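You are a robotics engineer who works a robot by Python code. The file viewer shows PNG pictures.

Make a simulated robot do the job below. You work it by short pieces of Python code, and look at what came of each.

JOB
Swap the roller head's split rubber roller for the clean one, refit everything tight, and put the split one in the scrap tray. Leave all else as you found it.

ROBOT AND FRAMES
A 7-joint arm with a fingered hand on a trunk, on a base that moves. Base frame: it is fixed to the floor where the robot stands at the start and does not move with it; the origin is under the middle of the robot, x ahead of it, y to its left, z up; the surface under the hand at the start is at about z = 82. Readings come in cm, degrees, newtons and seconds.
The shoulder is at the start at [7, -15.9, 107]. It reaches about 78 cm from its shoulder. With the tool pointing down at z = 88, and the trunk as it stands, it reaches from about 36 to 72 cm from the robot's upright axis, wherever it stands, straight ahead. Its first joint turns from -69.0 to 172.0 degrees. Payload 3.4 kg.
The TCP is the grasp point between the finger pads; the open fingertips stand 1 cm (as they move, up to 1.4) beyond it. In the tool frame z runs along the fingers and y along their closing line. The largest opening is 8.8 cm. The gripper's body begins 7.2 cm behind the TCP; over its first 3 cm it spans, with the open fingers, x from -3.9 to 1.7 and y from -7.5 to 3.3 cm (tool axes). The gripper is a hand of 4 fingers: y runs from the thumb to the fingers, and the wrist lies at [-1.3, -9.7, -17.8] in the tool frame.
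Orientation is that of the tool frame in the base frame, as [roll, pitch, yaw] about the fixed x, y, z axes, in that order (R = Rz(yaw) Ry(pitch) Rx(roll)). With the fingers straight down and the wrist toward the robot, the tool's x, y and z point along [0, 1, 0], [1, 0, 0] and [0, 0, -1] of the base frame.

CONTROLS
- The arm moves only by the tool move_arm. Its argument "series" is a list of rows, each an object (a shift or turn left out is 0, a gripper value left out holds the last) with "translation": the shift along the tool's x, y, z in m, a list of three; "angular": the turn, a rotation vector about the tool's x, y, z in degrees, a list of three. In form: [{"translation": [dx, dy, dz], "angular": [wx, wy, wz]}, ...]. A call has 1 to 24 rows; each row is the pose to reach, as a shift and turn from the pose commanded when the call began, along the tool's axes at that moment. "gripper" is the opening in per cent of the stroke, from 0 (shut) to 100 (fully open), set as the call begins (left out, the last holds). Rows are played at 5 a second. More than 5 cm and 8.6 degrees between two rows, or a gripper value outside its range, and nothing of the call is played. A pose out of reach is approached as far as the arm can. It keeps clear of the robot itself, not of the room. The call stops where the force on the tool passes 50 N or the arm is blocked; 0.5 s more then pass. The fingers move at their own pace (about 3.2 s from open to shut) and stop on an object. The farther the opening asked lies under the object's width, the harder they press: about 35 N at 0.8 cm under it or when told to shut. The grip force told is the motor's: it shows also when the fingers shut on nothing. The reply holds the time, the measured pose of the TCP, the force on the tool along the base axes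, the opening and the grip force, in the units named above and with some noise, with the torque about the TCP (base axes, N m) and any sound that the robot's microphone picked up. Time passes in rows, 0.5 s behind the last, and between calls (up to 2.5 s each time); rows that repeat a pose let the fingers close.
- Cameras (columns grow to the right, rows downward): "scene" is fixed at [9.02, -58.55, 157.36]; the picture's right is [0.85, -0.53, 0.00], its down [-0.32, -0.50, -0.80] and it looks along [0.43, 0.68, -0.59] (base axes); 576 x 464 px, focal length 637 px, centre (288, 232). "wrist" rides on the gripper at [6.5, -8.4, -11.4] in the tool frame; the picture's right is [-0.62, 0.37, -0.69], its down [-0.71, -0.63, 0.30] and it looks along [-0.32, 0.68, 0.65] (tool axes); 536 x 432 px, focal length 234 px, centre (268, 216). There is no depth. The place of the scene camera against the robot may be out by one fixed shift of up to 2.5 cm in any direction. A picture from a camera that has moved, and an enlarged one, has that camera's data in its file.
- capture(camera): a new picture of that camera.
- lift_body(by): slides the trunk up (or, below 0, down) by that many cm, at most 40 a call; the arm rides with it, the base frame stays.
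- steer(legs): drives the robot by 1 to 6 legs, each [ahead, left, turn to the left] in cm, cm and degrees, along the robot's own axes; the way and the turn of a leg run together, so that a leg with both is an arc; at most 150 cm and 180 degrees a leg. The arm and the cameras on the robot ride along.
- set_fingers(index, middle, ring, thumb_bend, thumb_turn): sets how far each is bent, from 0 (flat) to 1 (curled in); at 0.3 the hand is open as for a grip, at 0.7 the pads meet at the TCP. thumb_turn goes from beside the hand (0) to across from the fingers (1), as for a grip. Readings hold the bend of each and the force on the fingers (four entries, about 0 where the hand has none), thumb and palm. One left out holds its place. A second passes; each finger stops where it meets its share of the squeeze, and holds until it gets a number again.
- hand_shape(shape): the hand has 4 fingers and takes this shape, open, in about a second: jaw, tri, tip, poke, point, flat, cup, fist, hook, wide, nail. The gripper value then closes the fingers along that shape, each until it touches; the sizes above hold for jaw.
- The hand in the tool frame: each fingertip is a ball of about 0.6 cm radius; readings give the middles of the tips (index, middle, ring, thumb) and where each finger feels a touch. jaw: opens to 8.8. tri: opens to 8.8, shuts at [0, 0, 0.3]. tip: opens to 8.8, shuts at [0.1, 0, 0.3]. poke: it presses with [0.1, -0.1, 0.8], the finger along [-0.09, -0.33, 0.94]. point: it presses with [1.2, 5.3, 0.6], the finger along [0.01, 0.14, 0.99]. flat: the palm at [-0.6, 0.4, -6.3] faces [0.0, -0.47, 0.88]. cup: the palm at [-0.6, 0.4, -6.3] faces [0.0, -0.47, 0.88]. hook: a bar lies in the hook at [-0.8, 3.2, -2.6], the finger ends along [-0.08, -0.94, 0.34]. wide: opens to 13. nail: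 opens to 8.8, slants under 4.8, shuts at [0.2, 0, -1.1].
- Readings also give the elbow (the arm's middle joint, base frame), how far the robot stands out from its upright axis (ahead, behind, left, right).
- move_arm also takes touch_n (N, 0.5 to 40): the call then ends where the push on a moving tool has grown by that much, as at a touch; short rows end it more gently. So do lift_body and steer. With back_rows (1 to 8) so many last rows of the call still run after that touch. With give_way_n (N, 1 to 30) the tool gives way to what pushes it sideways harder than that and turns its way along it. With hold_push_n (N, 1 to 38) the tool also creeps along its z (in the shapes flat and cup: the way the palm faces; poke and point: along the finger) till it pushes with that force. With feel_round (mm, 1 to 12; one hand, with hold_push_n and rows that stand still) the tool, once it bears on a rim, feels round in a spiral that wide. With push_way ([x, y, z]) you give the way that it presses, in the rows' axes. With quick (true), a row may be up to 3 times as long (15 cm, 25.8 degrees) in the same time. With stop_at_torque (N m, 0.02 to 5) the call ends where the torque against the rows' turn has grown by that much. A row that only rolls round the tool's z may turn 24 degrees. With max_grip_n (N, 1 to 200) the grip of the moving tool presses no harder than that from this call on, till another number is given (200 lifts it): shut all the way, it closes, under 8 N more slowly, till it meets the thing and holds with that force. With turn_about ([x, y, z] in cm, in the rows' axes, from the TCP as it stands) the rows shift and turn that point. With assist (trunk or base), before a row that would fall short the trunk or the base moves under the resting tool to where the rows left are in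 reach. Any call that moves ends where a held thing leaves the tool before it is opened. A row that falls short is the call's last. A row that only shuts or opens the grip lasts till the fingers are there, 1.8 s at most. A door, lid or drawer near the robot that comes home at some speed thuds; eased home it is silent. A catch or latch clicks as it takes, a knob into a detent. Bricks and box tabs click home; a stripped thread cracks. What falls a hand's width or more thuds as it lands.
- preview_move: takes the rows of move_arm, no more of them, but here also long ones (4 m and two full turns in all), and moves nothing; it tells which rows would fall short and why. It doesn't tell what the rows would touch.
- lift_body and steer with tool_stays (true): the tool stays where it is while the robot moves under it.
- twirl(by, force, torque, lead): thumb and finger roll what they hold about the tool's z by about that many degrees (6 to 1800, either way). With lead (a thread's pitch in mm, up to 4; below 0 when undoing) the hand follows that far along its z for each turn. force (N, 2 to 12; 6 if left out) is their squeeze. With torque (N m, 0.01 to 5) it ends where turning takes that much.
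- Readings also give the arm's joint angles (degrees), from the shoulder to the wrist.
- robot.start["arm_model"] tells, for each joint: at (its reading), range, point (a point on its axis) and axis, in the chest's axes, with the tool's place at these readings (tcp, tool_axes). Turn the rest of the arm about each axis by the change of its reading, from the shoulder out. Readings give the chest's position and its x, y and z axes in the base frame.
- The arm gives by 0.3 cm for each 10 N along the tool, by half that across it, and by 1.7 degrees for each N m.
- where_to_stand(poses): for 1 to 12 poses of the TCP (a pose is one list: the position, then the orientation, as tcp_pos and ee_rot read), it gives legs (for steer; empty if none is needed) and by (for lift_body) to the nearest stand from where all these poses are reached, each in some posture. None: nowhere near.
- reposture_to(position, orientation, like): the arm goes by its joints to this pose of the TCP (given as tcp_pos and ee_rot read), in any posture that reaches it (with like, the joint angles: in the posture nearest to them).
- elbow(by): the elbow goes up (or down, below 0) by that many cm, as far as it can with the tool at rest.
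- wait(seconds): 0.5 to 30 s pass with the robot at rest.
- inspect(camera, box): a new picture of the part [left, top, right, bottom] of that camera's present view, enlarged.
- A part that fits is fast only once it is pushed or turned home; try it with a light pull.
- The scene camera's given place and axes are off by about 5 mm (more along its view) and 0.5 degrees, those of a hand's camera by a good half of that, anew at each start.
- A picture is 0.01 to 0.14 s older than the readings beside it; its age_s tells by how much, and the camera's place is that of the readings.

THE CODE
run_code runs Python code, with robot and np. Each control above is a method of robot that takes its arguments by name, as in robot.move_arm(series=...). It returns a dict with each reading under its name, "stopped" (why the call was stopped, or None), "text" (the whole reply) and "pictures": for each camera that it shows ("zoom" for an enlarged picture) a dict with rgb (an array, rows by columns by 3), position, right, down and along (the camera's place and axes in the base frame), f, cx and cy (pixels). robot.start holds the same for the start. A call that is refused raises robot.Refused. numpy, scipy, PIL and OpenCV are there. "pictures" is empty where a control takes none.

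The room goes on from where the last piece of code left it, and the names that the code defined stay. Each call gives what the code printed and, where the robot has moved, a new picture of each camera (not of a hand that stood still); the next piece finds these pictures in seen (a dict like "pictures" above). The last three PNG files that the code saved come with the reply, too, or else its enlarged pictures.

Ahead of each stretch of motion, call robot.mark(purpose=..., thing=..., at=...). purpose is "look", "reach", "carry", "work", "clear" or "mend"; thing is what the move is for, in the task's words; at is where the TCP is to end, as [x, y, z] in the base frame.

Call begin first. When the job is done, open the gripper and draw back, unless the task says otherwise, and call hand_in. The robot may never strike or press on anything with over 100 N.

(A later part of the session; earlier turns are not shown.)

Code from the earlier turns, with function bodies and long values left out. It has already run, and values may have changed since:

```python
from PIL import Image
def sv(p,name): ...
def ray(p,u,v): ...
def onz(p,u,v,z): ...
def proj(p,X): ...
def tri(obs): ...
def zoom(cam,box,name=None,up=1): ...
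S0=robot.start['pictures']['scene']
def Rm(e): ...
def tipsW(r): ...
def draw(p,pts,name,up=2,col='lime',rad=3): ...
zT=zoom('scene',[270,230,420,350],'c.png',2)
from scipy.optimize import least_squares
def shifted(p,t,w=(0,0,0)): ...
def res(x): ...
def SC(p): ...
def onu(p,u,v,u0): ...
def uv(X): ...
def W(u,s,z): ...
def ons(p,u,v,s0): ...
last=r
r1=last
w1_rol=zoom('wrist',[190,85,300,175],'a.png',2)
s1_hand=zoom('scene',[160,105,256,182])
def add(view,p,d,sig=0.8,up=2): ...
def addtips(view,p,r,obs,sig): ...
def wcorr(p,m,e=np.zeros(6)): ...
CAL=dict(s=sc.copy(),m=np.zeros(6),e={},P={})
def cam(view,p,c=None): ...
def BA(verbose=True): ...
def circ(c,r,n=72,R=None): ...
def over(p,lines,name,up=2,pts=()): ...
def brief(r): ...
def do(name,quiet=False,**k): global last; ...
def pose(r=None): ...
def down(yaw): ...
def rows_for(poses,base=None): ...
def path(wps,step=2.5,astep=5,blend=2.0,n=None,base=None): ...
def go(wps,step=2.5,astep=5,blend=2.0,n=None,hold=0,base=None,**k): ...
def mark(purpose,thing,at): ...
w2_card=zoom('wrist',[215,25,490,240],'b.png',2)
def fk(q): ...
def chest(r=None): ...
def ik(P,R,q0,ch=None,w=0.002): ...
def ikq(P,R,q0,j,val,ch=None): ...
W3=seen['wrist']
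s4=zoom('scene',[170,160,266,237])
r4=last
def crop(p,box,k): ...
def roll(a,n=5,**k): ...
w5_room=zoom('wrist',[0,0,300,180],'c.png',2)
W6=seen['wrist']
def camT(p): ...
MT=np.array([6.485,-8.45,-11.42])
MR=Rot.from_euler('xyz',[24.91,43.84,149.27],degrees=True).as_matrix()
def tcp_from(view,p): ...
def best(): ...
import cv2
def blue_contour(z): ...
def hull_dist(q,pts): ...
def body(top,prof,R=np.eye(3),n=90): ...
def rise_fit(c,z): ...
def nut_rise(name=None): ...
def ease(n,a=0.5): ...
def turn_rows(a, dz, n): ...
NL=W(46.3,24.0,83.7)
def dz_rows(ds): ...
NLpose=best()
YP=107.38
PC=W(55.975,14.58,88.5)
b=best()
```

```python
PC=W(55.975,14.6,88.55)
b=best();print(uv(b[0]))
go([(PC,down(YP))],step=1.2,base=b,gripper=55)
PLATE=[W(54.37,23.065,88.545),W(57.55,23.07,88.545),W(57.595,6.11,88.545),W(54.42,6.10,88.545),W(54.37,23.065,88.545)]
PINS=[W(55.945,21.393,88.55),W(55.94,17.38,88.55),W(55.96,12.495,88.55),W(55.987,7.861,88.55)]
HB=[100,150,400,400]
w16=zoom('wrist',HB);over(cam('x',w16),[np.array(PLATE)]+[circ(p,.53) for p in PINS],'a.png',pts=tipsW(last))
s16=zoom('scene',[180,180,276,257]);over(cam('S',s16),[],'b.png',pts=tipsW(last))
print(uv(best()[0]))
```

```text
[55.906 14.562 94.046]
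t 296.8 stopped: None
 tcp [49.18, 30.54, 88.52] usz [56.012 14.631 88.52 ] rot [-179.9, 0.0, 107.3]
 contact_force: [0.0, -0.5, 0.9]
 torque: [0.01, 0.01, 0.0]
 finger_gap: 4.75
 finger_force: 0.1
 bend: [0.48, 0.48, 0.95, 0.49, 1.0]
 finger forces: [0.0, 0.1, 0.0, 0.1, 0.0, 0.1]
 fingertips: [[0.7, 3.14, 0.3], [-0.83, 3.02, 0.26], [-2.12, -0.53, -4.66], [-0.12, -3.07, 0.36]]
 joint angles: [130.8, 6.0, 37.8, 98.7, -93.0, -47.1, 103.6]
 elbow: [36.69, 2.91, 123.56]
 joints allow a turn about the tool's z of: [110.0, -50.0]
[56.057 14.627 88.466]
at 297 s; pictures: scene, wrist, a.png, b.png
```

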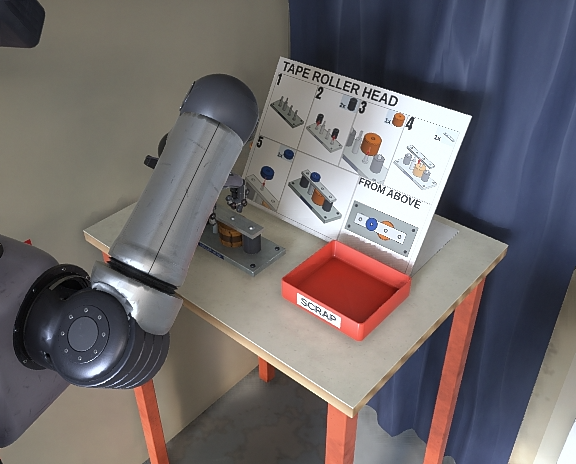

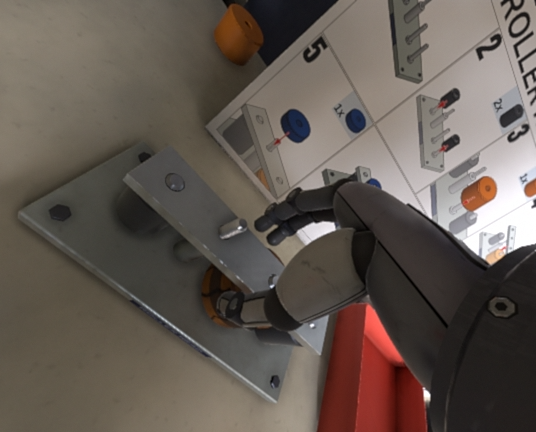

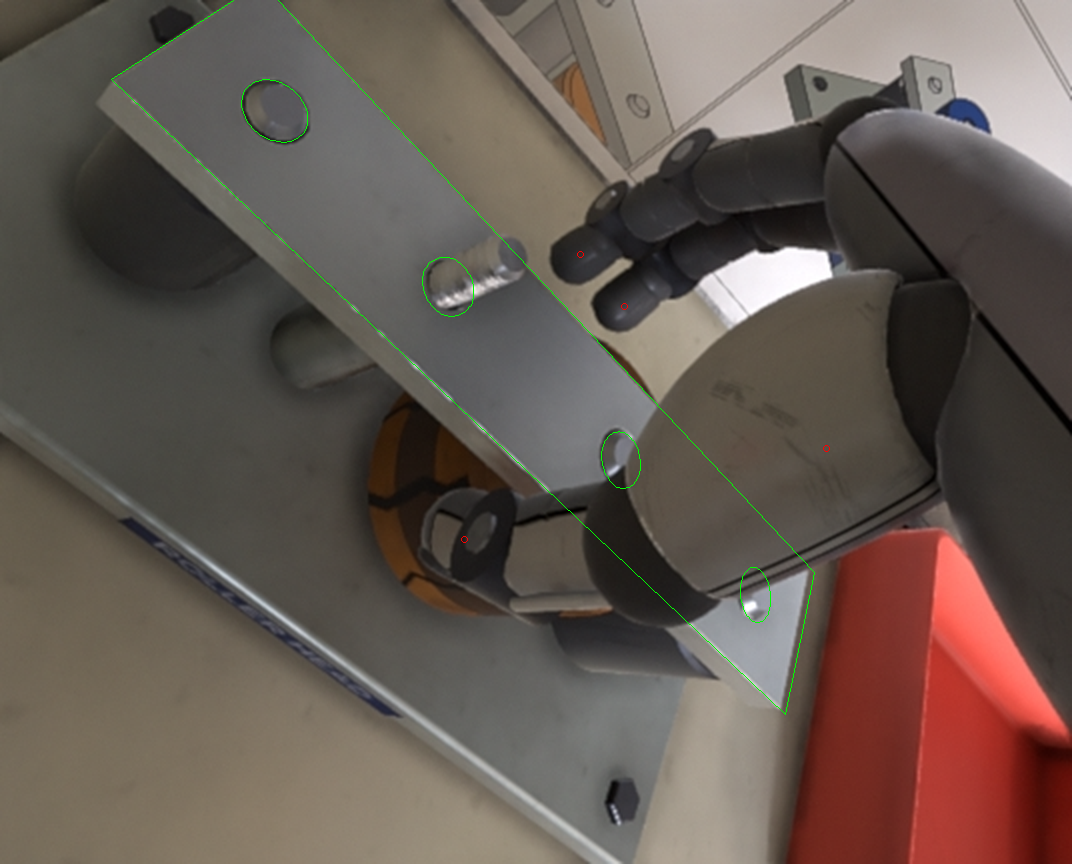

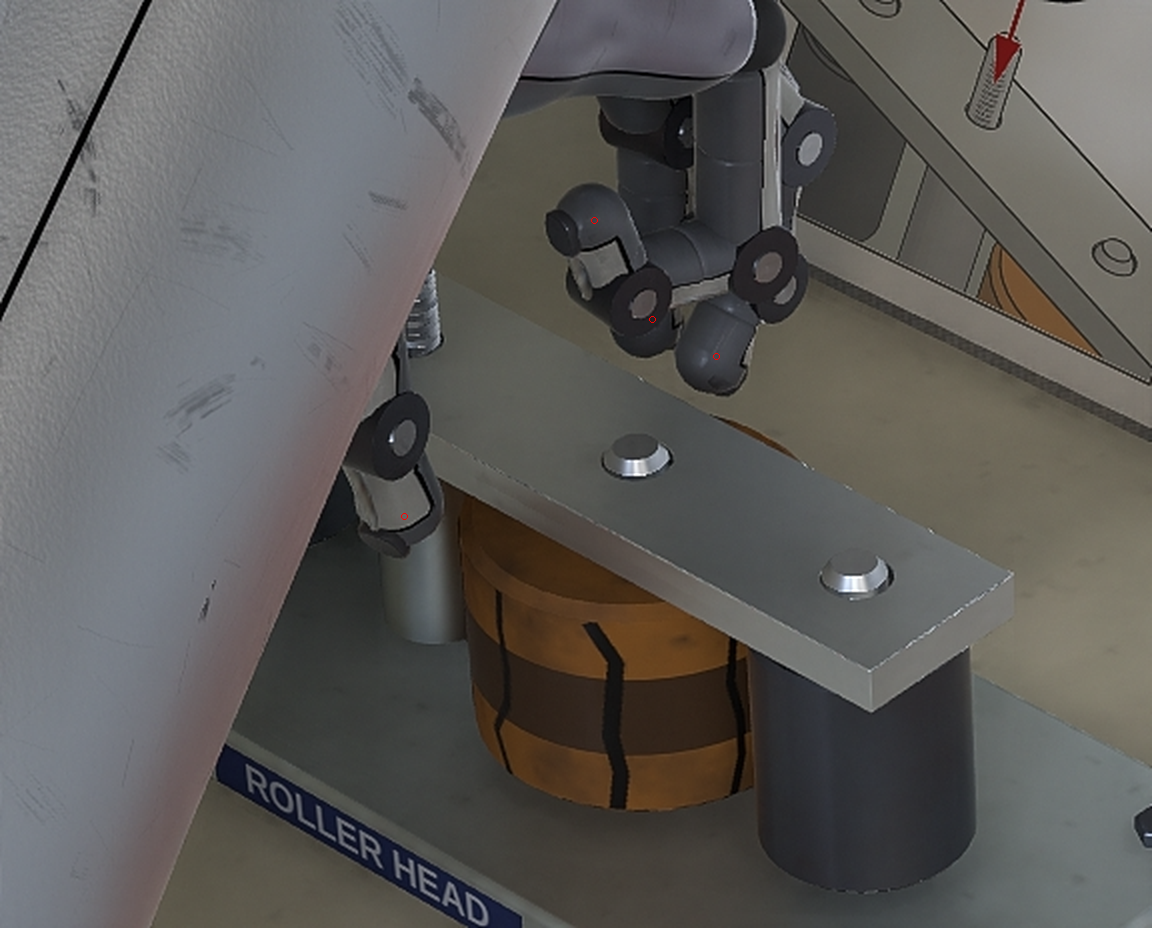

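```python
do('move_arm',series=[{}]*3,gripper=0,max_grip_n=15)
PG0=best();print(uv(PG0[0]))
HB=[100,130,400,372]
w17=zoom('wrist',HB);over(cam('x',w17),[np.array(PLATE)]+[circ(p,.53) for p in PINS],'a.png')
ff=last['finger forces']
if min(ff[0],ff[1])>2 and ff[4]>6 and np.linalg.norm(last['mean force'])<5:
    mark('carry','top plate of the roller head',W(45.8,11,82.8))
    do('move_arm',series=dz_rows([-.15,-.35,-.6,-.9,-1.25,-1.7,-2.2,-2.7,-3.2]),touch_n=9)
    w18=zoom('wrist',HB);d=np.array(w18['position'])-w17['position'];print(d)
    over(cam('x',w17)|{'rgb':w18['rgb']},[np.array(PLATE)]+[circ(p,.53) for p in PINS],'b.png')
    s18=zoom('scene',[180,180,276,257],'c.png',1)
```

```text
t 298.7 stopped: None
 tcp [49.13, 30.54, 88.54] usz [55.964 14.646 88.54 ] rot [-180.0, 0.0, 107.3]
 contact_force: [0.9, 0.5, 1.2]
 mean force: [0.54, 0.62, 0.74]
 torque: [0.03, -0.04, 0.01]
 finger_gap: 2.79
 finger_force: 15.7
 bend: [0.57, 0.57, 0.99, 0.57, 1.0]
 finger forces: [8.3, 6.1, 0.0, 0.1, 12.6, 0.0]
 fingertips: [[0.67, 2.09, 0.34], [-0.6, 2.12, 0.34], [-2.12, -0.62, -5.31], [0.0, -1.89, 0.22]]
 touch: [[0.7, 1.69, 0.37], [-0.78, 1.73, 0.41], -, [0.02, -1.49, 0.24]]
 joint angles: [130.9, 5.9, 37.8, 98.8, -93.1, -47.1, 103.8]
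 elbow: [36.69, 2.91, 123.56]
 joints allow a turn about the tool's z of: [110.0, -50.0]
[55.946 14.616 88.54 ]
t 301.1 stopped: None
 tcp [48.98, 30.51, 91.61] usz [55.812 14.662 91.61 ] rot [-179.9, 0.0, 107.3]
 contact_force: [-0.2, 0.6, -1.5]
 torque: [-0.02, 0.02, 0.01]
 finger_gap: 2.7
 finger_force: 14.9
 bend: [0.57, 0.58, 1.0, 0.6, 1.0]
 finger forces: [7.9, 4.5, 0.0, 0.0, 12.4, 0.1]
 fingertips: [[0.71, 2.03, 0.27], [-0.77, 1.98, 0.25], [-2.12, -0.41, -5.49], [-0.03, -1.91, 0.18]]
 touch: [[0.68, 1.58, 0.33], [-0.74, 1.72, 0.17], -, [-0.07, -1.6, 0.29]]
 joint angles: [133.8, 8.1, 40.3, 98.7, -89.0, -49.8, 98.7]
 elbow: [36.21, 1.7, 124.71]
 joints allow a turn about the tool's z of: [100.0, -160.0]
[0.07 0.02 3.13]
at 301 s; pictures: scene, wrist, a.png, b.png, c.png
```

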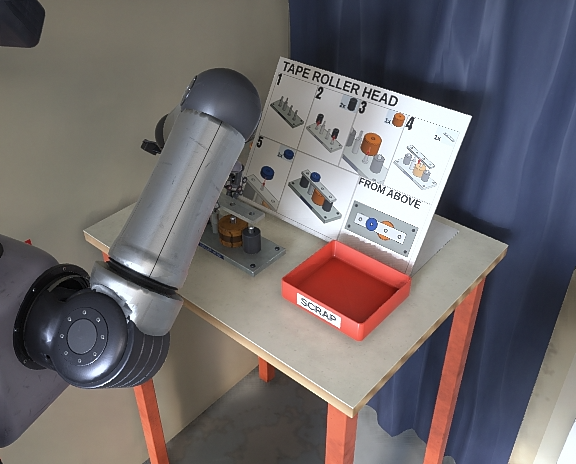

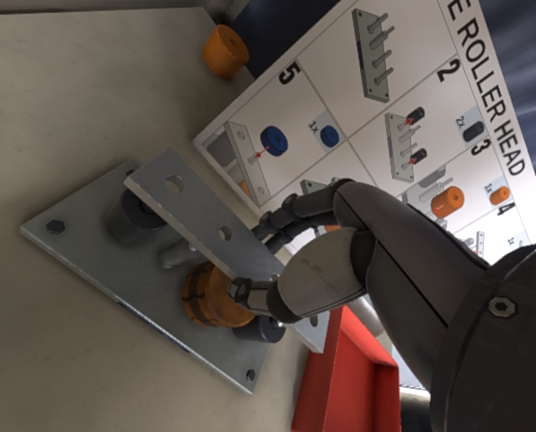

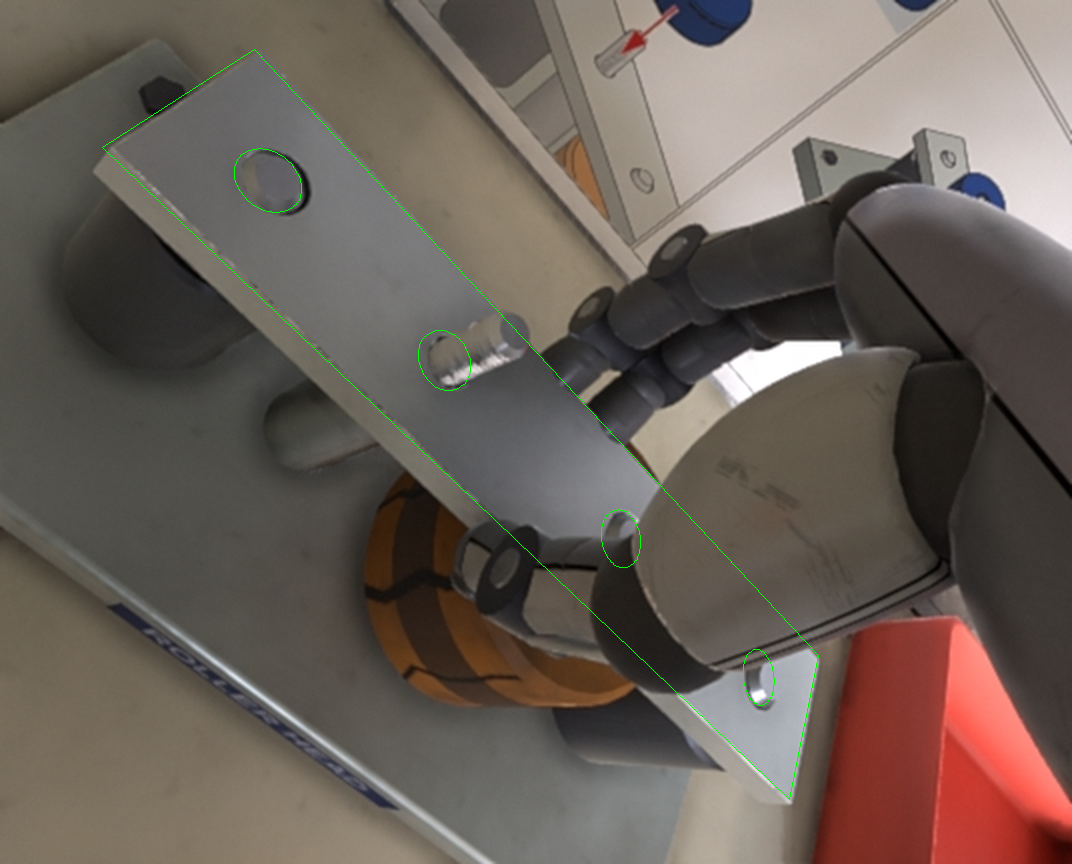

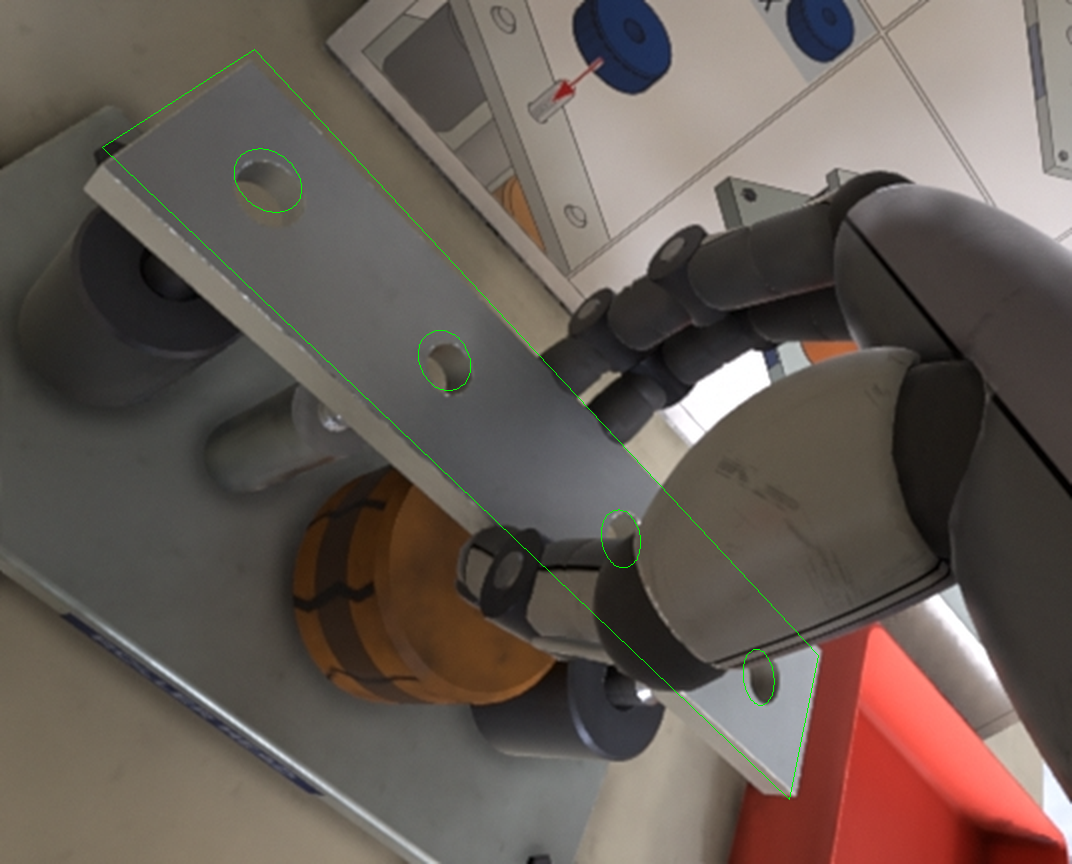

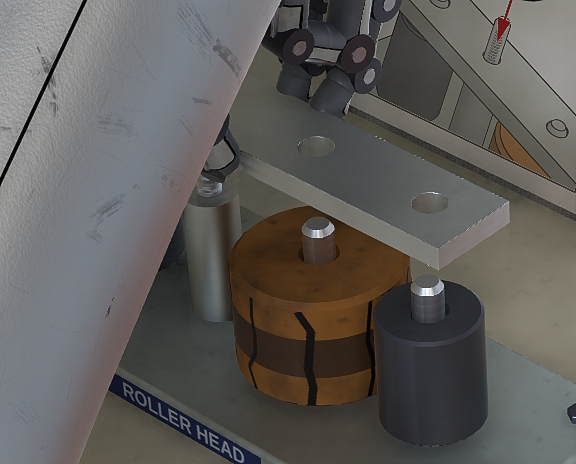

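```python
PL=W(45.8,10.5,82.9)
mark('carry','top plate of the roller head',PL)
b=best()
go([(b[0]+[0,0,.6],b[1]),(W(46.3,11,91.3),down(YP)),(PL+[0,0,.9],down(YP))],step=2.2,base=b,blend=3)
do('move_arm',series=dz_rows([.3,.55,.7,.8,.9,1.0,1.1,1.2,1.3]),touch_n=3.5)
w19=zoom('wrist',HB);over(cam('x',w17)|{'rgb':w19['rgb']},[np.array(PLATE)],'b.png',up=1)
```

```text
t 304.0 stopped: None
 tcp [40.79, 23.58, 83.9] usz [45.939 10.464 83.9  ] rot [-179.9, 0.0, 107.6]
 contact_force: [0.4, 0.8, -0.7]
 torque: [0.02, 0.01, 0.0]
 finger_gap: 2.75
 finger_force: 14.8
 bend: [0.58, 0.57, 1.0, 0.59, 1.0]
 finger forces: [9.0, 3.8, 0.1, 0.0, 12.8, 0.0]
 fingertips: [[0.62, 1.96, 0.21], [-0.62, 2.11, 0.36], [-2.12, -0.41, -5.49], [-0.03, -1.91, 0.18]]
 touch: [[0.74, 1.57, 0.25], [-0.68, 1.72, 0.32], -, [-0.08, -1.48, 0.1]]
 joint angles: [134.7, 6.3, 36.3, 124.5, -111.9, -50.0, 133.6]
 elbow: [35.91, 2.35, 125.21]
 joints allow a turn about the tool's z of: [120.0, -190.0]
t 306.2 stopped: stopped in row 9: the force on the tool changed by as much as was asked; the commanded pose now lies on the row's line, as far along as the tool got
 tcp [40.78, 23.71, 83.07] usz [45.967 10.591 83.07 ] rot [180.0, 0.0, 107.6]
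 contact_force: [0.0, -0.3, -0.3]
 torque: [-0.01, -0.01, -0.06]
 finger_gap: 2.81
 finger_force: 15.4
 bend: [0.57, 0.57, 1.0, 0.57, 1.0]
 finger forces: [9.6, 4.1, 0.1, 0.1, 13.1, 0.1]
 fingertips: [[0.64, 2.08, 0.23], [-0.65, 2.08, 0.28], [-2.12, -0.41, -5.49], [-0.03, -1.84, 0.14]]
 touch: [[0.69, 1.66, 0.34], [-0.68, 1.71, 0.16], -, [-0.03, -1.52, 0.21]]
 joint angles: [133.2, 5.5, 35.9, 124.1, -113.5, -50.2, 135.3]
 elbow: [36.36, 2.58, 124.62]
 joints allow a turn about the tool's z of: [120.0, -190.0]
 stopped in row 9: the force on the tool changed by as much as was asked; the commanded pose now lies on the row's line, as far along as the tool got
at 306 s; pictures: scene, wrist, b.png
```

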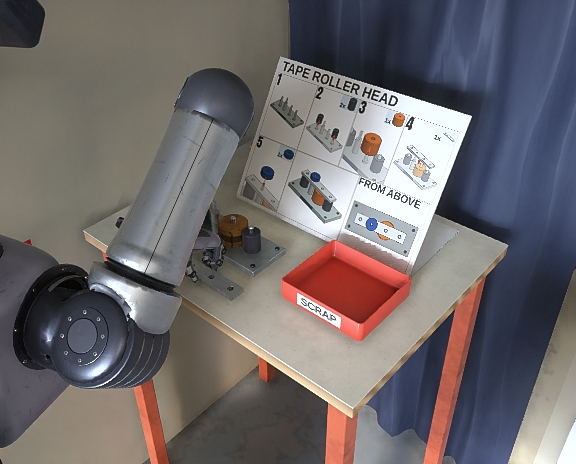

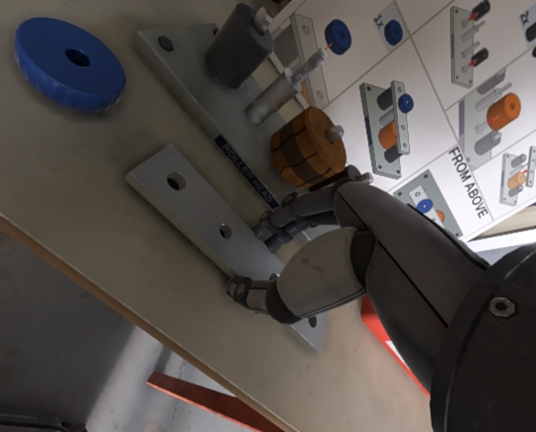

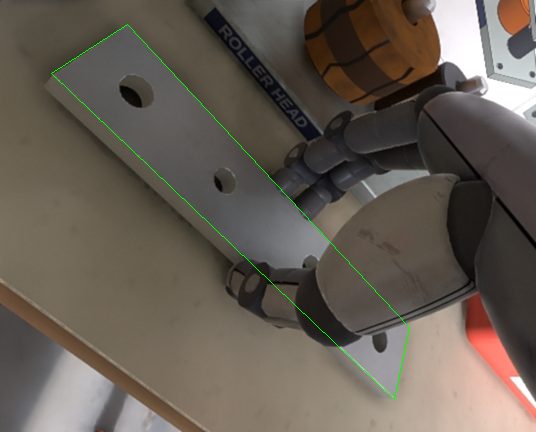

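```python
PLpose=best()
mark('clear','top plate of the roller head',PLpose[0]+[0,0,3])
do('move_arm',series=[{},{}],gripper=50,quiet=True)
w20=zoom('wrist',HB);over(cam('x',w17)|{'rgb':w20['rgb']},[np.array(PLATE)],'a.png',up=1)
RG=W(55.96,12.495,86.3)
mark('reach','split rubber roller',RG)
b=best()
go([(b[0]+[0,0,8.7],b[1]),(RG+[0,0,5.5],down(YP)),(RG+[0,0,3.5],down(YP))],step=2.3,base=b,blend=3,gripper=84)
ROLPROF=[(2.55,0),(2.8,-.22),(2.8,-3.68),(2.55,-3.9)]
w21=zoom('wrist',[100,160,400,402]);over(cam('x',w21),body(W(55.96,12.495,87.5),ROLPROF),'b.png',pts=tipsW(last))
s21=zoom('scene',[190,190,286,267]);over(cam('S',s21),body(W(55.96,12.495,87.5),ROLPROF),'c.png',pts=tipsW(last))
```

```text
t 311.0 stopped: None
 tcp [49.77, 28.49, 89.78] usz [55.969 12.498 89.78 ] rot [-180.0, -0.1, 107.2]
 contact_force: [0.2, -0.3, 0.8]
 torque: [-0.01, -0.03, 0.01]
 finger_gap: 7.34
 finger_force: 0.2
 bend: [0.37, 0.36, 0.95, 0.37, 0.98]
 finger forces: [0.0, 0.1, 0.0, 0.0, 0.1, 0.0]
 fingertips: [[0.65, 4.19, 0.28], [-0.81, 4.37, 0.29], [-2.09, -0.62, -4.67], [-0.03, -4.41, 0.13]]
 joint angles: [134.3, 9.2, 36.2, 102.4, -92.6, -45.9, 102.3]
 elbow: [36.59, 1.0, 124.77]
 joints allow a turn about the tool's z of: [120.0, -170.0]
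at 311 s; pictures: scene, wrist, a.png, b.png, c.png
```

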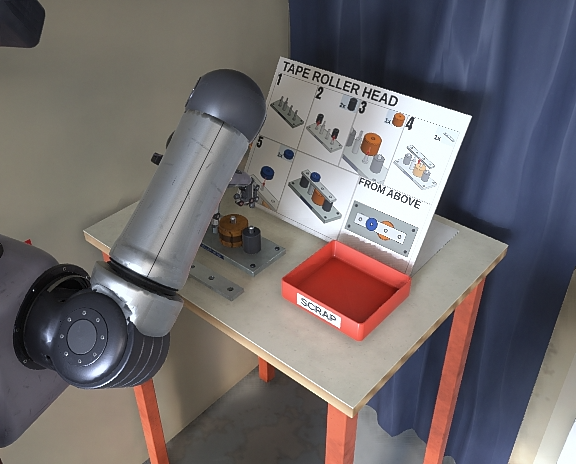

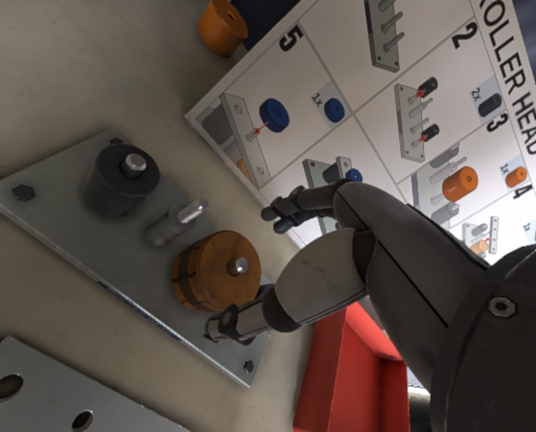

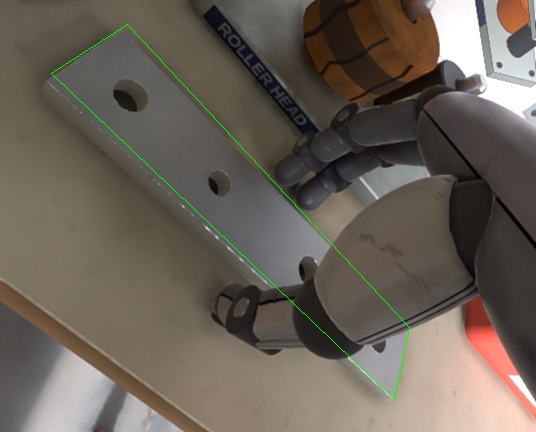

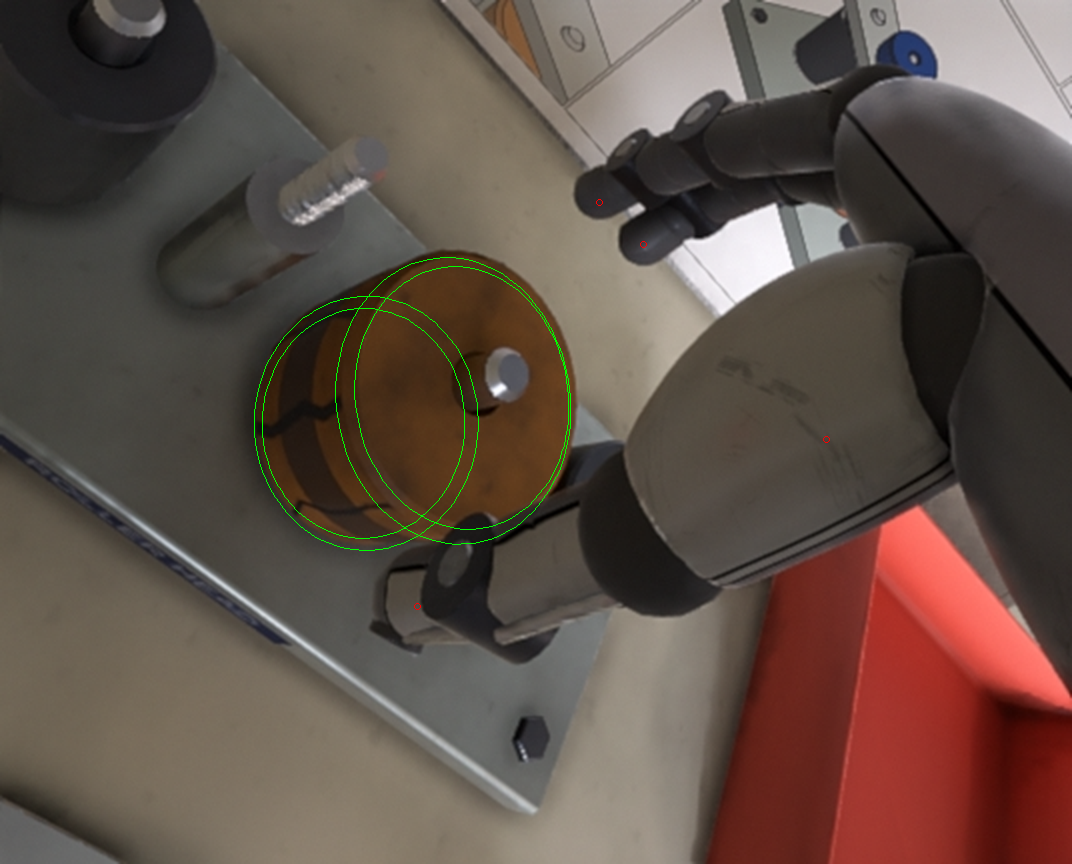

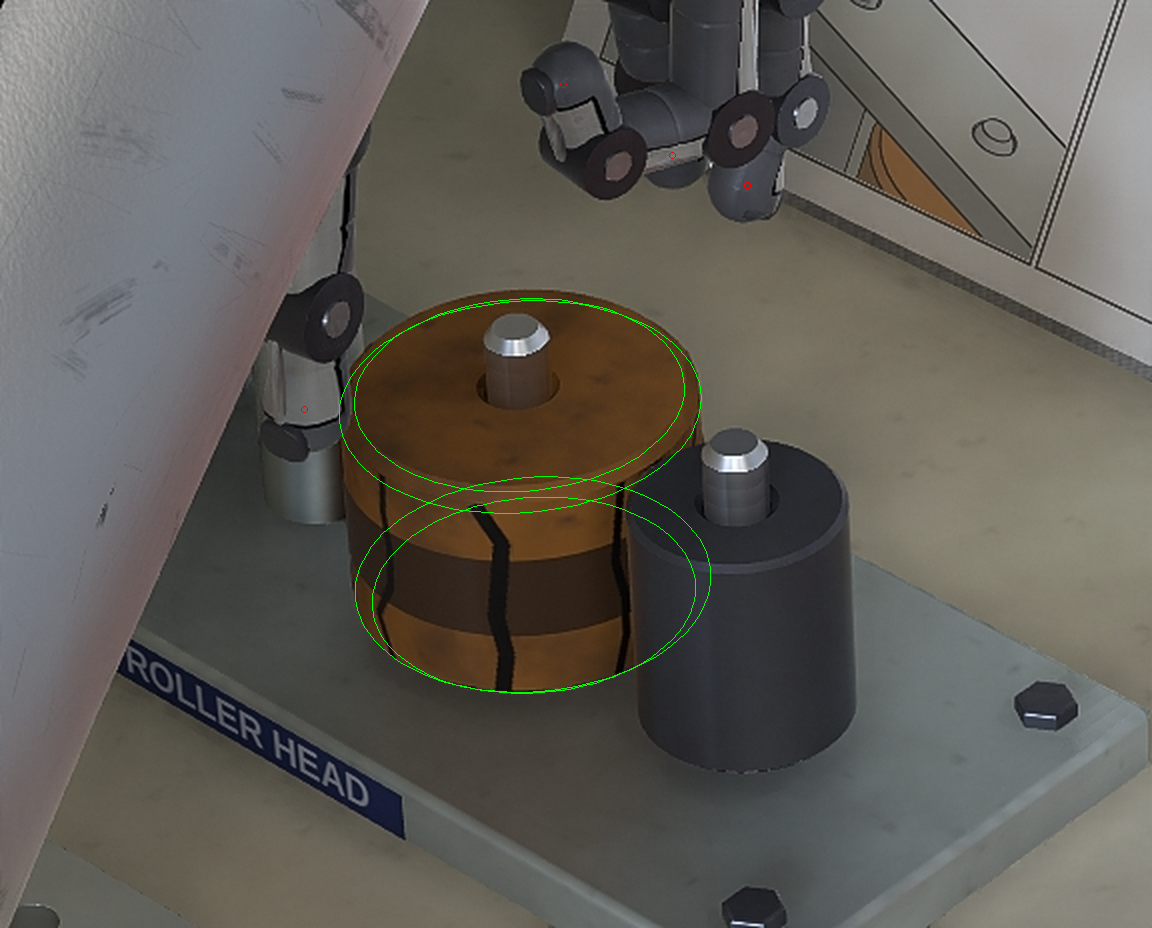

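```python
ROLPROF=[(2.6,0),(2.8,-.2),(2.8,-3.8),(2.6,-4.0)]
RT=W(55.96,12.495,87.65)
RG=W(55.96,12.52,86.4)
b=best()
go([(RG,down(YP))],step=1.2,base=b)
do('move_arm',series=[{}]*3,gripper=0,max_grip_n=12)
RGpose=best();print(uv(RGpose[0]))
RB=[160,170,360,331]
w22=zoom('wrist',RB);over(cam('x',w22),body(RT,ROLPROF),'a.png',pts=tipsW(last))
ff=last['finger forces']
if min(ff[0],ff[1])>1.5 and ff[4]>5 and np.linalg.norm(last['mean force'])<5:
    mark('carry','split rubber roller',W(57.5,-11.5,85.1))
    do('move_arm',series=dz_rows(-np.array([.2,.5,.9,1.4,1.9,2.4,2.9,3.4,3.9,4.4,4.9,5.4,5.9,6.3])),touch_n=9)
    w23=zoom('wrist',RB)
    over(cam('x',w22)|{'rgb':w23['rgb']},body(RT,ROLPROF),'b.png')
    s23=zoom('scene',[180,180,276,257],'c.png',1)
for q in [(90,380),(492,82),(1086,372),(695,730)]: print(uv(onz(cam('S',zT),q[0]/2,q[1]/2,85.85)))
```

```text
t 312.3 stopped: None
 tcp [49.74, 28.43, 86.35] usz [55.923 12.45  86.35 ] rot [-180.0, -0.1, 107.2]
 contact_force: [-0.3, 0.4, 0.1]
 torque: [-0.03, 0.01, 0.01]
 finger_gap: 7.34
 finger_force: 0.1
 bend: [0.37, 0.36, 0.95, 0.37, 0.98]
 finger forces: [0.1, 0.0, 0.0, 0.1, 0.1, 0.0]
 fingertips: [[0.65, 4.19, 0.28], [-0.81, 4.37, 0.29], [-2.09, -0.62, -4.67], [-0.03, -4.41, 0.13]]
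 joint angles: [130.3, 7.6, 34.5, 102.6, -98.6, -44.3, 108.7]
 elbow: [37.32, 2.31, 123.66]
 joints allow a turn about the tool's z of: [120.0, -40.0]
t 314.4 stopped: None
 tcp [49.75, 28.44, 86.33] usz [55.935 12.457 86.33 ] rot [-180.0, -0.1, 107.2]
 contact_force: [0.9, -0.9, 0.2]
 mean force: [0.34, 0.11, -0.09]
 torque: [0.02, -0.02, 0.01]
 finger_gap: 4.97
 finger_force: 12.0
 bend: [0.46, 0.47, 1.0, 0.48, 1.0]
 finger forces: [5.9, 5.3, 0.0, 0.0, 10.7, 0.1]
 fingertips: [[0.71, 3.19, 0.44], [-0.76, 3.13, 0.29], [-2.01, -0.55, -5.31], [0.0, -3.09, 0.28]]
 touch: [[0.7, 2.8, 0.42], [-0.67, 2.79, 0.38], -, [-0.06, -2.66, 0.24]]
 joint angles: [130.3, 7.6, 34.5, 102.6, -98.7, -44.3, 108.7]
 elbow: [37.32, 2.31, 123.66]
 joints allow a turn about the tool's z of: [120.0, -40.0]
[55.921 12.364 86.373]
t 317.9 stopped: None
 tcp [49.61, 28.34, 92.69] usz [55.772 12.403 92.69 ] rot [-180.0, -0.1, 107.2]
 contact_force: [0.1, -0.5, -1.7]
 torque: [0.0, 0.0, 0.03]
 finger_gap: 4.96
 finger_force: 11.9
 bend: [0.47, 0.47, 1.0, 0.48, 1.0]
 finger forces: [5.9, 5.2, 0.0, 0.0, 10.9, 0.0]
 fingertips: [[0.66, 3.19, 0.39], [-0.76, 3.13, 0.29], [-2.1, -0.37, -5.44], [0.0, -3.09, 0.28]]
 touch: [[0.71, 2.85, 0.44], [-0.61, 2.77, 0.38], -, [-0.11, -2.7, 0.32]]
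 joint angles: [137.2, 11.1, 38.4, 102.4, -88.7, -48.5, 97.6]
 elbow: [36.11, -0.21, 125.92]
 joints allow a turn about the tool's z of: [110.0, -170.0]
[51.289 -3.626 85.85 ]
[65.608 -3.736 85.85 ]
[ 65.804 -20.141  85.85 ]
[ 51.195 -20.105  85.85 ]
at 318 s; pictures: scene, wrist, a.png, b.png, c.png
```

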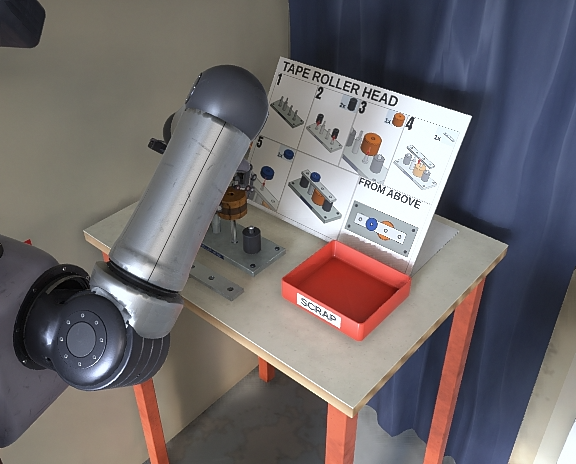

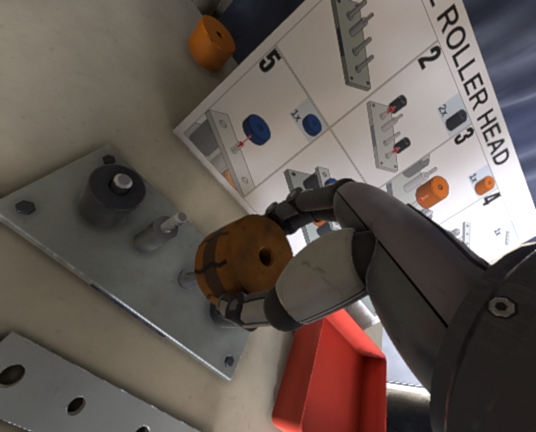

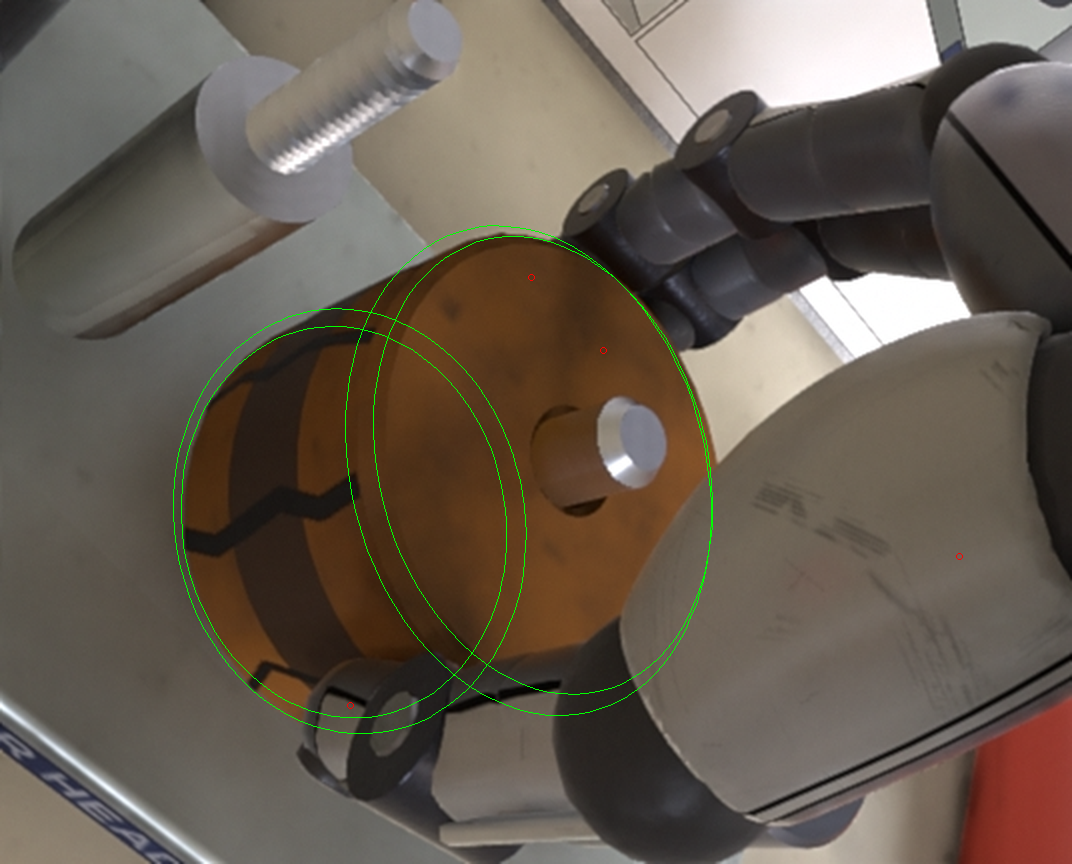

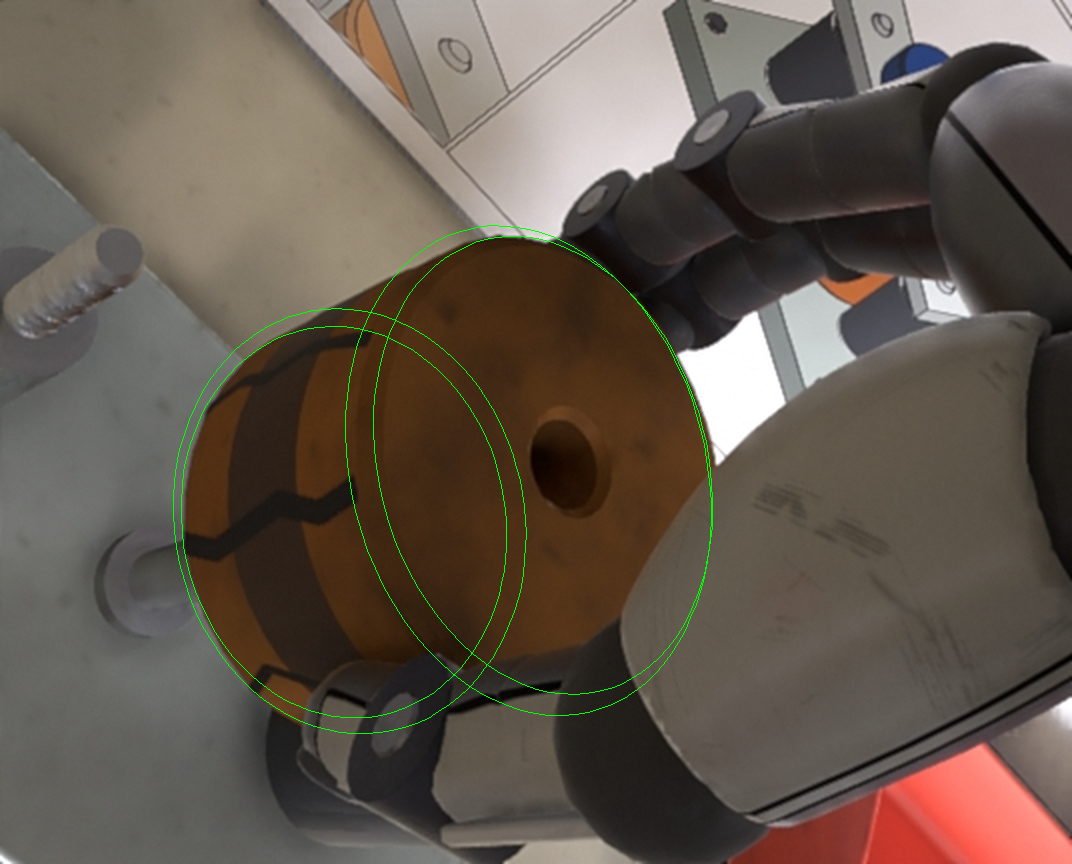

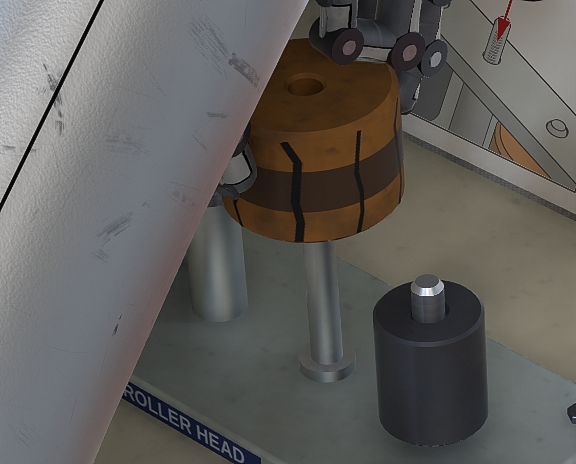

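```python
TR=W(58.4,-10.8,85.05)
mark('carry','split rubber roller',TR)
b=best()
wp=[(W(56.2,8,93.3),b[1]),(TR+[0,0,7],down(YP)),(TR+[0,0,.8],down(YP))]
pv=robot.preview_move(series=rows_for(path(wp,2.6,5,4,None,b),b));print(pv['text'])
assert 'every row is in reach' in pv['text']
go(wp,step=2.6,base=b,blend=4)
do('move_arm',series=dz_rows([.25,.45,.6,.72,.84,.96,1.08,1.2,1.32]),touch_n=2.5)
s24=zoom('scene',[190,180,286,257],'a.png',2)
```

```text
every row is in reach
fingertips at the last pose, as now bent (base frame): [[61.9, 8.6, 85.6], [62.3, 7.3, 85.7], [59.3, 4.9, 91.5], [56.2, 6.0, 85.7]]
t 321.7 stopped: None
 tcp [59.09, 6.97, 85.92] usz [ 58.508 -10.815  85.92 ] rot [179.8, 0.1, 107.6]
 contact_force: [-0.3, -0.6, -0.8]
 torque: [0.01, -0.02, 0.02]
 finger_gap: 4.94
 finger_force: 12.2
 bend: [0.47, 0.47, 1.0, 0.49, 1.0]
 finger forces: [6.3, 5.4, 0.0, 0.1, 11.9, 0.0]
 fingertips: [[0.66, 3.19, 0.39], [-0.84, 3.13, 0.3], [-2.07, -0.31, -5.54], [0.0, -3.09, 0.28]]
 touch: [[0.72, 2.8, 0.38], [-0.72, 2.86, 0.32], -, [0.03, -2.65, 0.28]]
 joint angles: [144.8, 45.8, 12.0, 116.0, -117.9, -36.0, 90.1]
 elbow: [38.7, -16.97, 121.64]
 joints allow a turn about the tool's z of: [180.0, -20.0]
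t 323.8 stopped: stopped in row 8: the force on the tool changed by as much as was asked; the commanded pose now lies on the row's line, as far along as the tool got
 tcp [59.22, 7.02, 85.18] usz [ 58.647 -10.806  85.18 ] rot [179.9, 0.2, 107.6]
 contact_force: [0.8, 0.5, -0.6]
 torque: [0.02, 0.01, -0.01]
 finger_gap: 4.78
 finger_force: 11.5
 bend: [0.47, 0.47, 1.0, 0.49, 1.0]
 finger forces: [6.3, 5.0, 0.0, 0.0, 11.2, 0.0]
 fingertips: [[0.8, 3.14, 0.39], [-0.72, 3.03, 0.36], [-2.13, -0.36, -5.61], [-0.09, -3.08, 0.21]]
 touch: [[0.74, 2.8, 0.26], [-0.64, 2.78, 0.31], -, [-0.1, -2.65, 0.25]]
 joint angles: [143.2, 46.1, 12.4, 115.8, -119.8, -35.9, 91.5]
 elbow: [39.02, -17.45, 121.3]
 joints allow a turn about the tool's z of: [180.0, -20.0]
 stopped in row 8: the force on the tool changed by as much as was asked; the commanded pose now lies on the row's line, as far along as the tool got
at 324 s; pictures: scene, wrist, a.png
```

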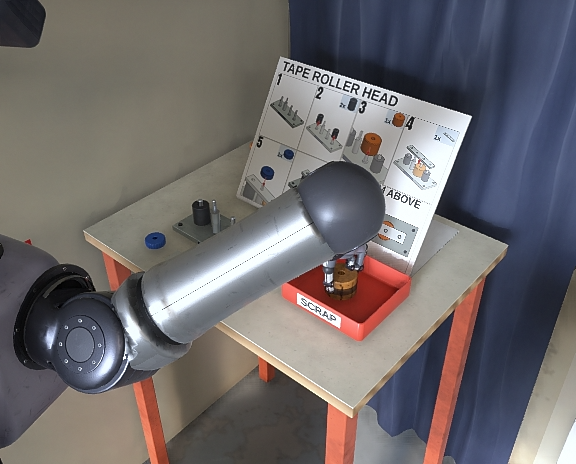

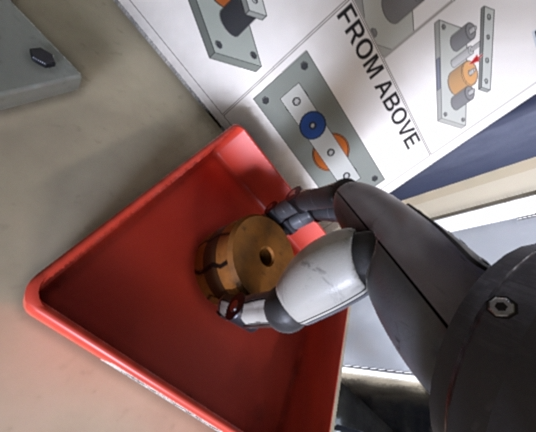

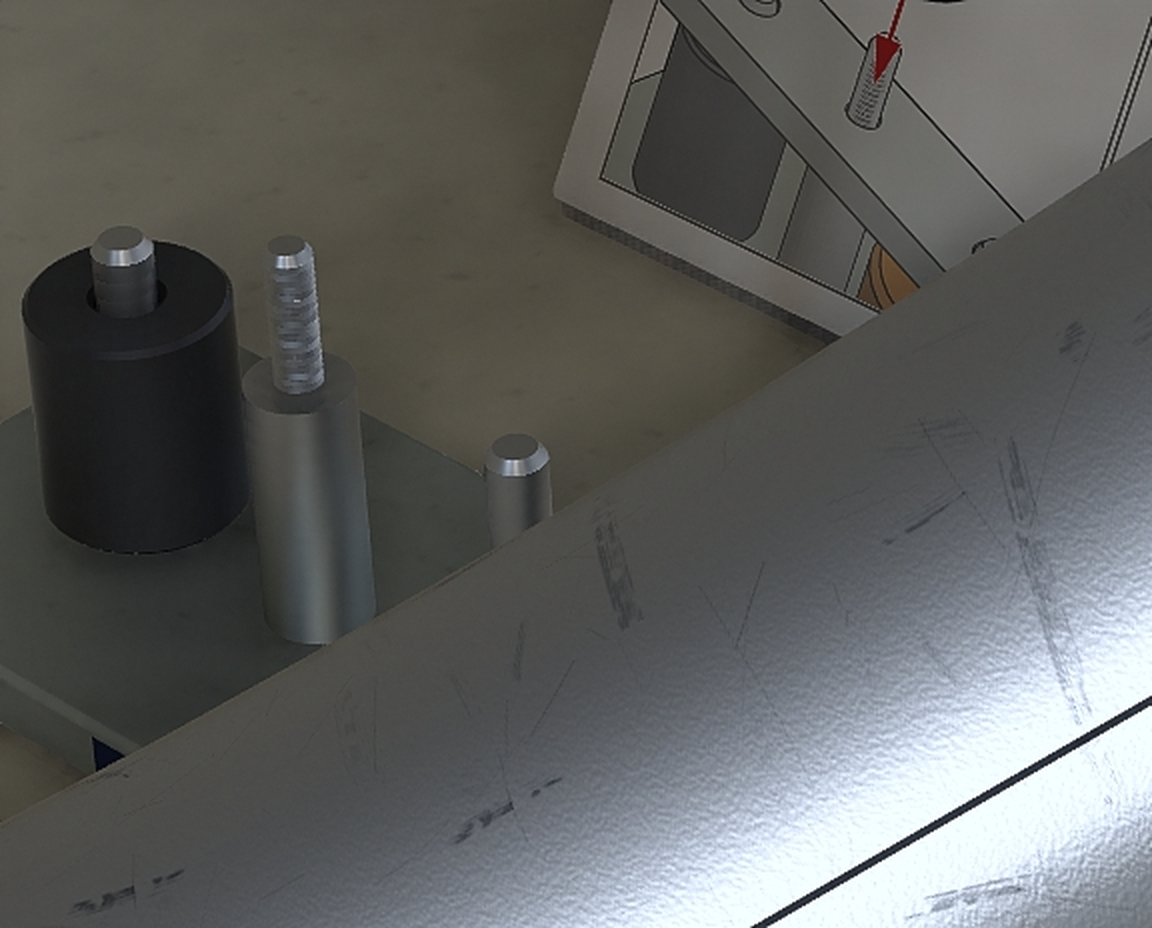

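```python
def orange_contour(z,near=None):
    im=cv2.GaussianBlur(z['rgb'].astype(np.float32),(0,0),0.6)
    b=(im[...,0]-0.5*im[...,2]-0.5*im[...,1])/(im.sum(2)+30)
    b=cv2.resize(b,None,fx=3,fy=3,interpolation=cv2.INTER_CUBIC)
    m=(b>0.17).astype(np.uint8);m=cv2.morphologyEx(m,cv2.MORPH_OPEN,np.ones((7,7),np.uint8))
    cs,_=cv2.findContours(m,cv2.RETR_EXTERNAL,cv2.CHAIN_APPROX_NONE)
    c=max(cs,key=(lambda c:cv2.pointPolygonTest(c,(float(near[0]*3),float(near[1]*3)),True)) if near is not None else cv2.contourArea)[:,0,:]
    return (c[::max(1,len(c)//80)]+0.5)/3
C0=W(83.05,30.49,86.08)
views=[cam('W1',w1_rol),cam('W2',w2_card),cam('W3',W3),cam('W6',W6)]
cts=[orange_contour(c,proj(c,C0-[0,0,2])) for c in views]
for c,pt in zip(views,cts):
    s=least_squares(lambda x:hull_dist(proj(c,np.vstack(body(W(x[0],x[1],86.1),ROLPROF))),pt),[83,30.5],loss='soft_l1');print(s.x,np.mean(s.fun),np.std(s.fun))
X,e=tri([(cam('S',S0),30.3,239.3),(cam('W5',w5_room),1066/2,379/2)]);print('sign',uv(X),e)
for q in [(165,445),(260,365)]: print(uv(onz(cam('S',S0),*q,0)))
AX=np.array([0,0.602,0.798]);WR=np.array([-1.3,-9.7,-17.8])
def ring(c,ax,r,n=36):
    a=np.cross(ax,[1,0,0.01]);a/=np.linalg.norm(a);b=np.cross(ax,a);t=np.linspace(0,2*np.pi,n+1)[:,None];return c+r*(np.cos(t)*a+np.sin(t)*b)
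def hand_lines():
    L=[ring(WR+AX*d,AX,r) for d,r in[(3,3.5),(6,3.5),(8,3.5)]]
    c=MT+MR@CAL['m'][:3]
    for d in(0,-1.6): L.append(np.array([c+MR@[a*1.1,b*1.1,d] for a,b in[(1,1),(1,-1),(-1,-1),(-1,1),(1,1)]]))
    return L
def hl(r): t,R=pose(r);return [l@R.T+t for l in hand_lines()]
a=cam('S',S0);over(a,hl(robot.start)+[ring(pose(robot.start)[0]+pose(robot.start)[1]@WR,a['along'],3.8)],'t.png',up=4);Image.open('t.png').crop((900,380,1600,1020)).save('a.png')
over(cam('S',s4),hl(r4),'t.png');Image.open('t.png').crop((150,0,850,400)).save('b.png')
over(cam('S',s1_hand),hl(r1),'t.png');Image.open('t.png').crop((0,0,950,560)).save('c.png')
```

```text
[83.08  30.461] -0.709996573053224 1.3707051186762407
[83.193 30.516] -0.11153140886201586 0.6308046627953817
[83.294 30.545] 0.09854982875858186 0.547624279802122
[83.021 30.461] -0.20388807760972583 0.53834315788234
sign [29.907 40.106 85.038] [array([-0.1, -0.1]), array([-0.1,  0. ])]
[49.137 40.357  0.   ]
[88.529 40.196  0.   ]
at 324 s; pictures: b.png, t.png, c.png
```

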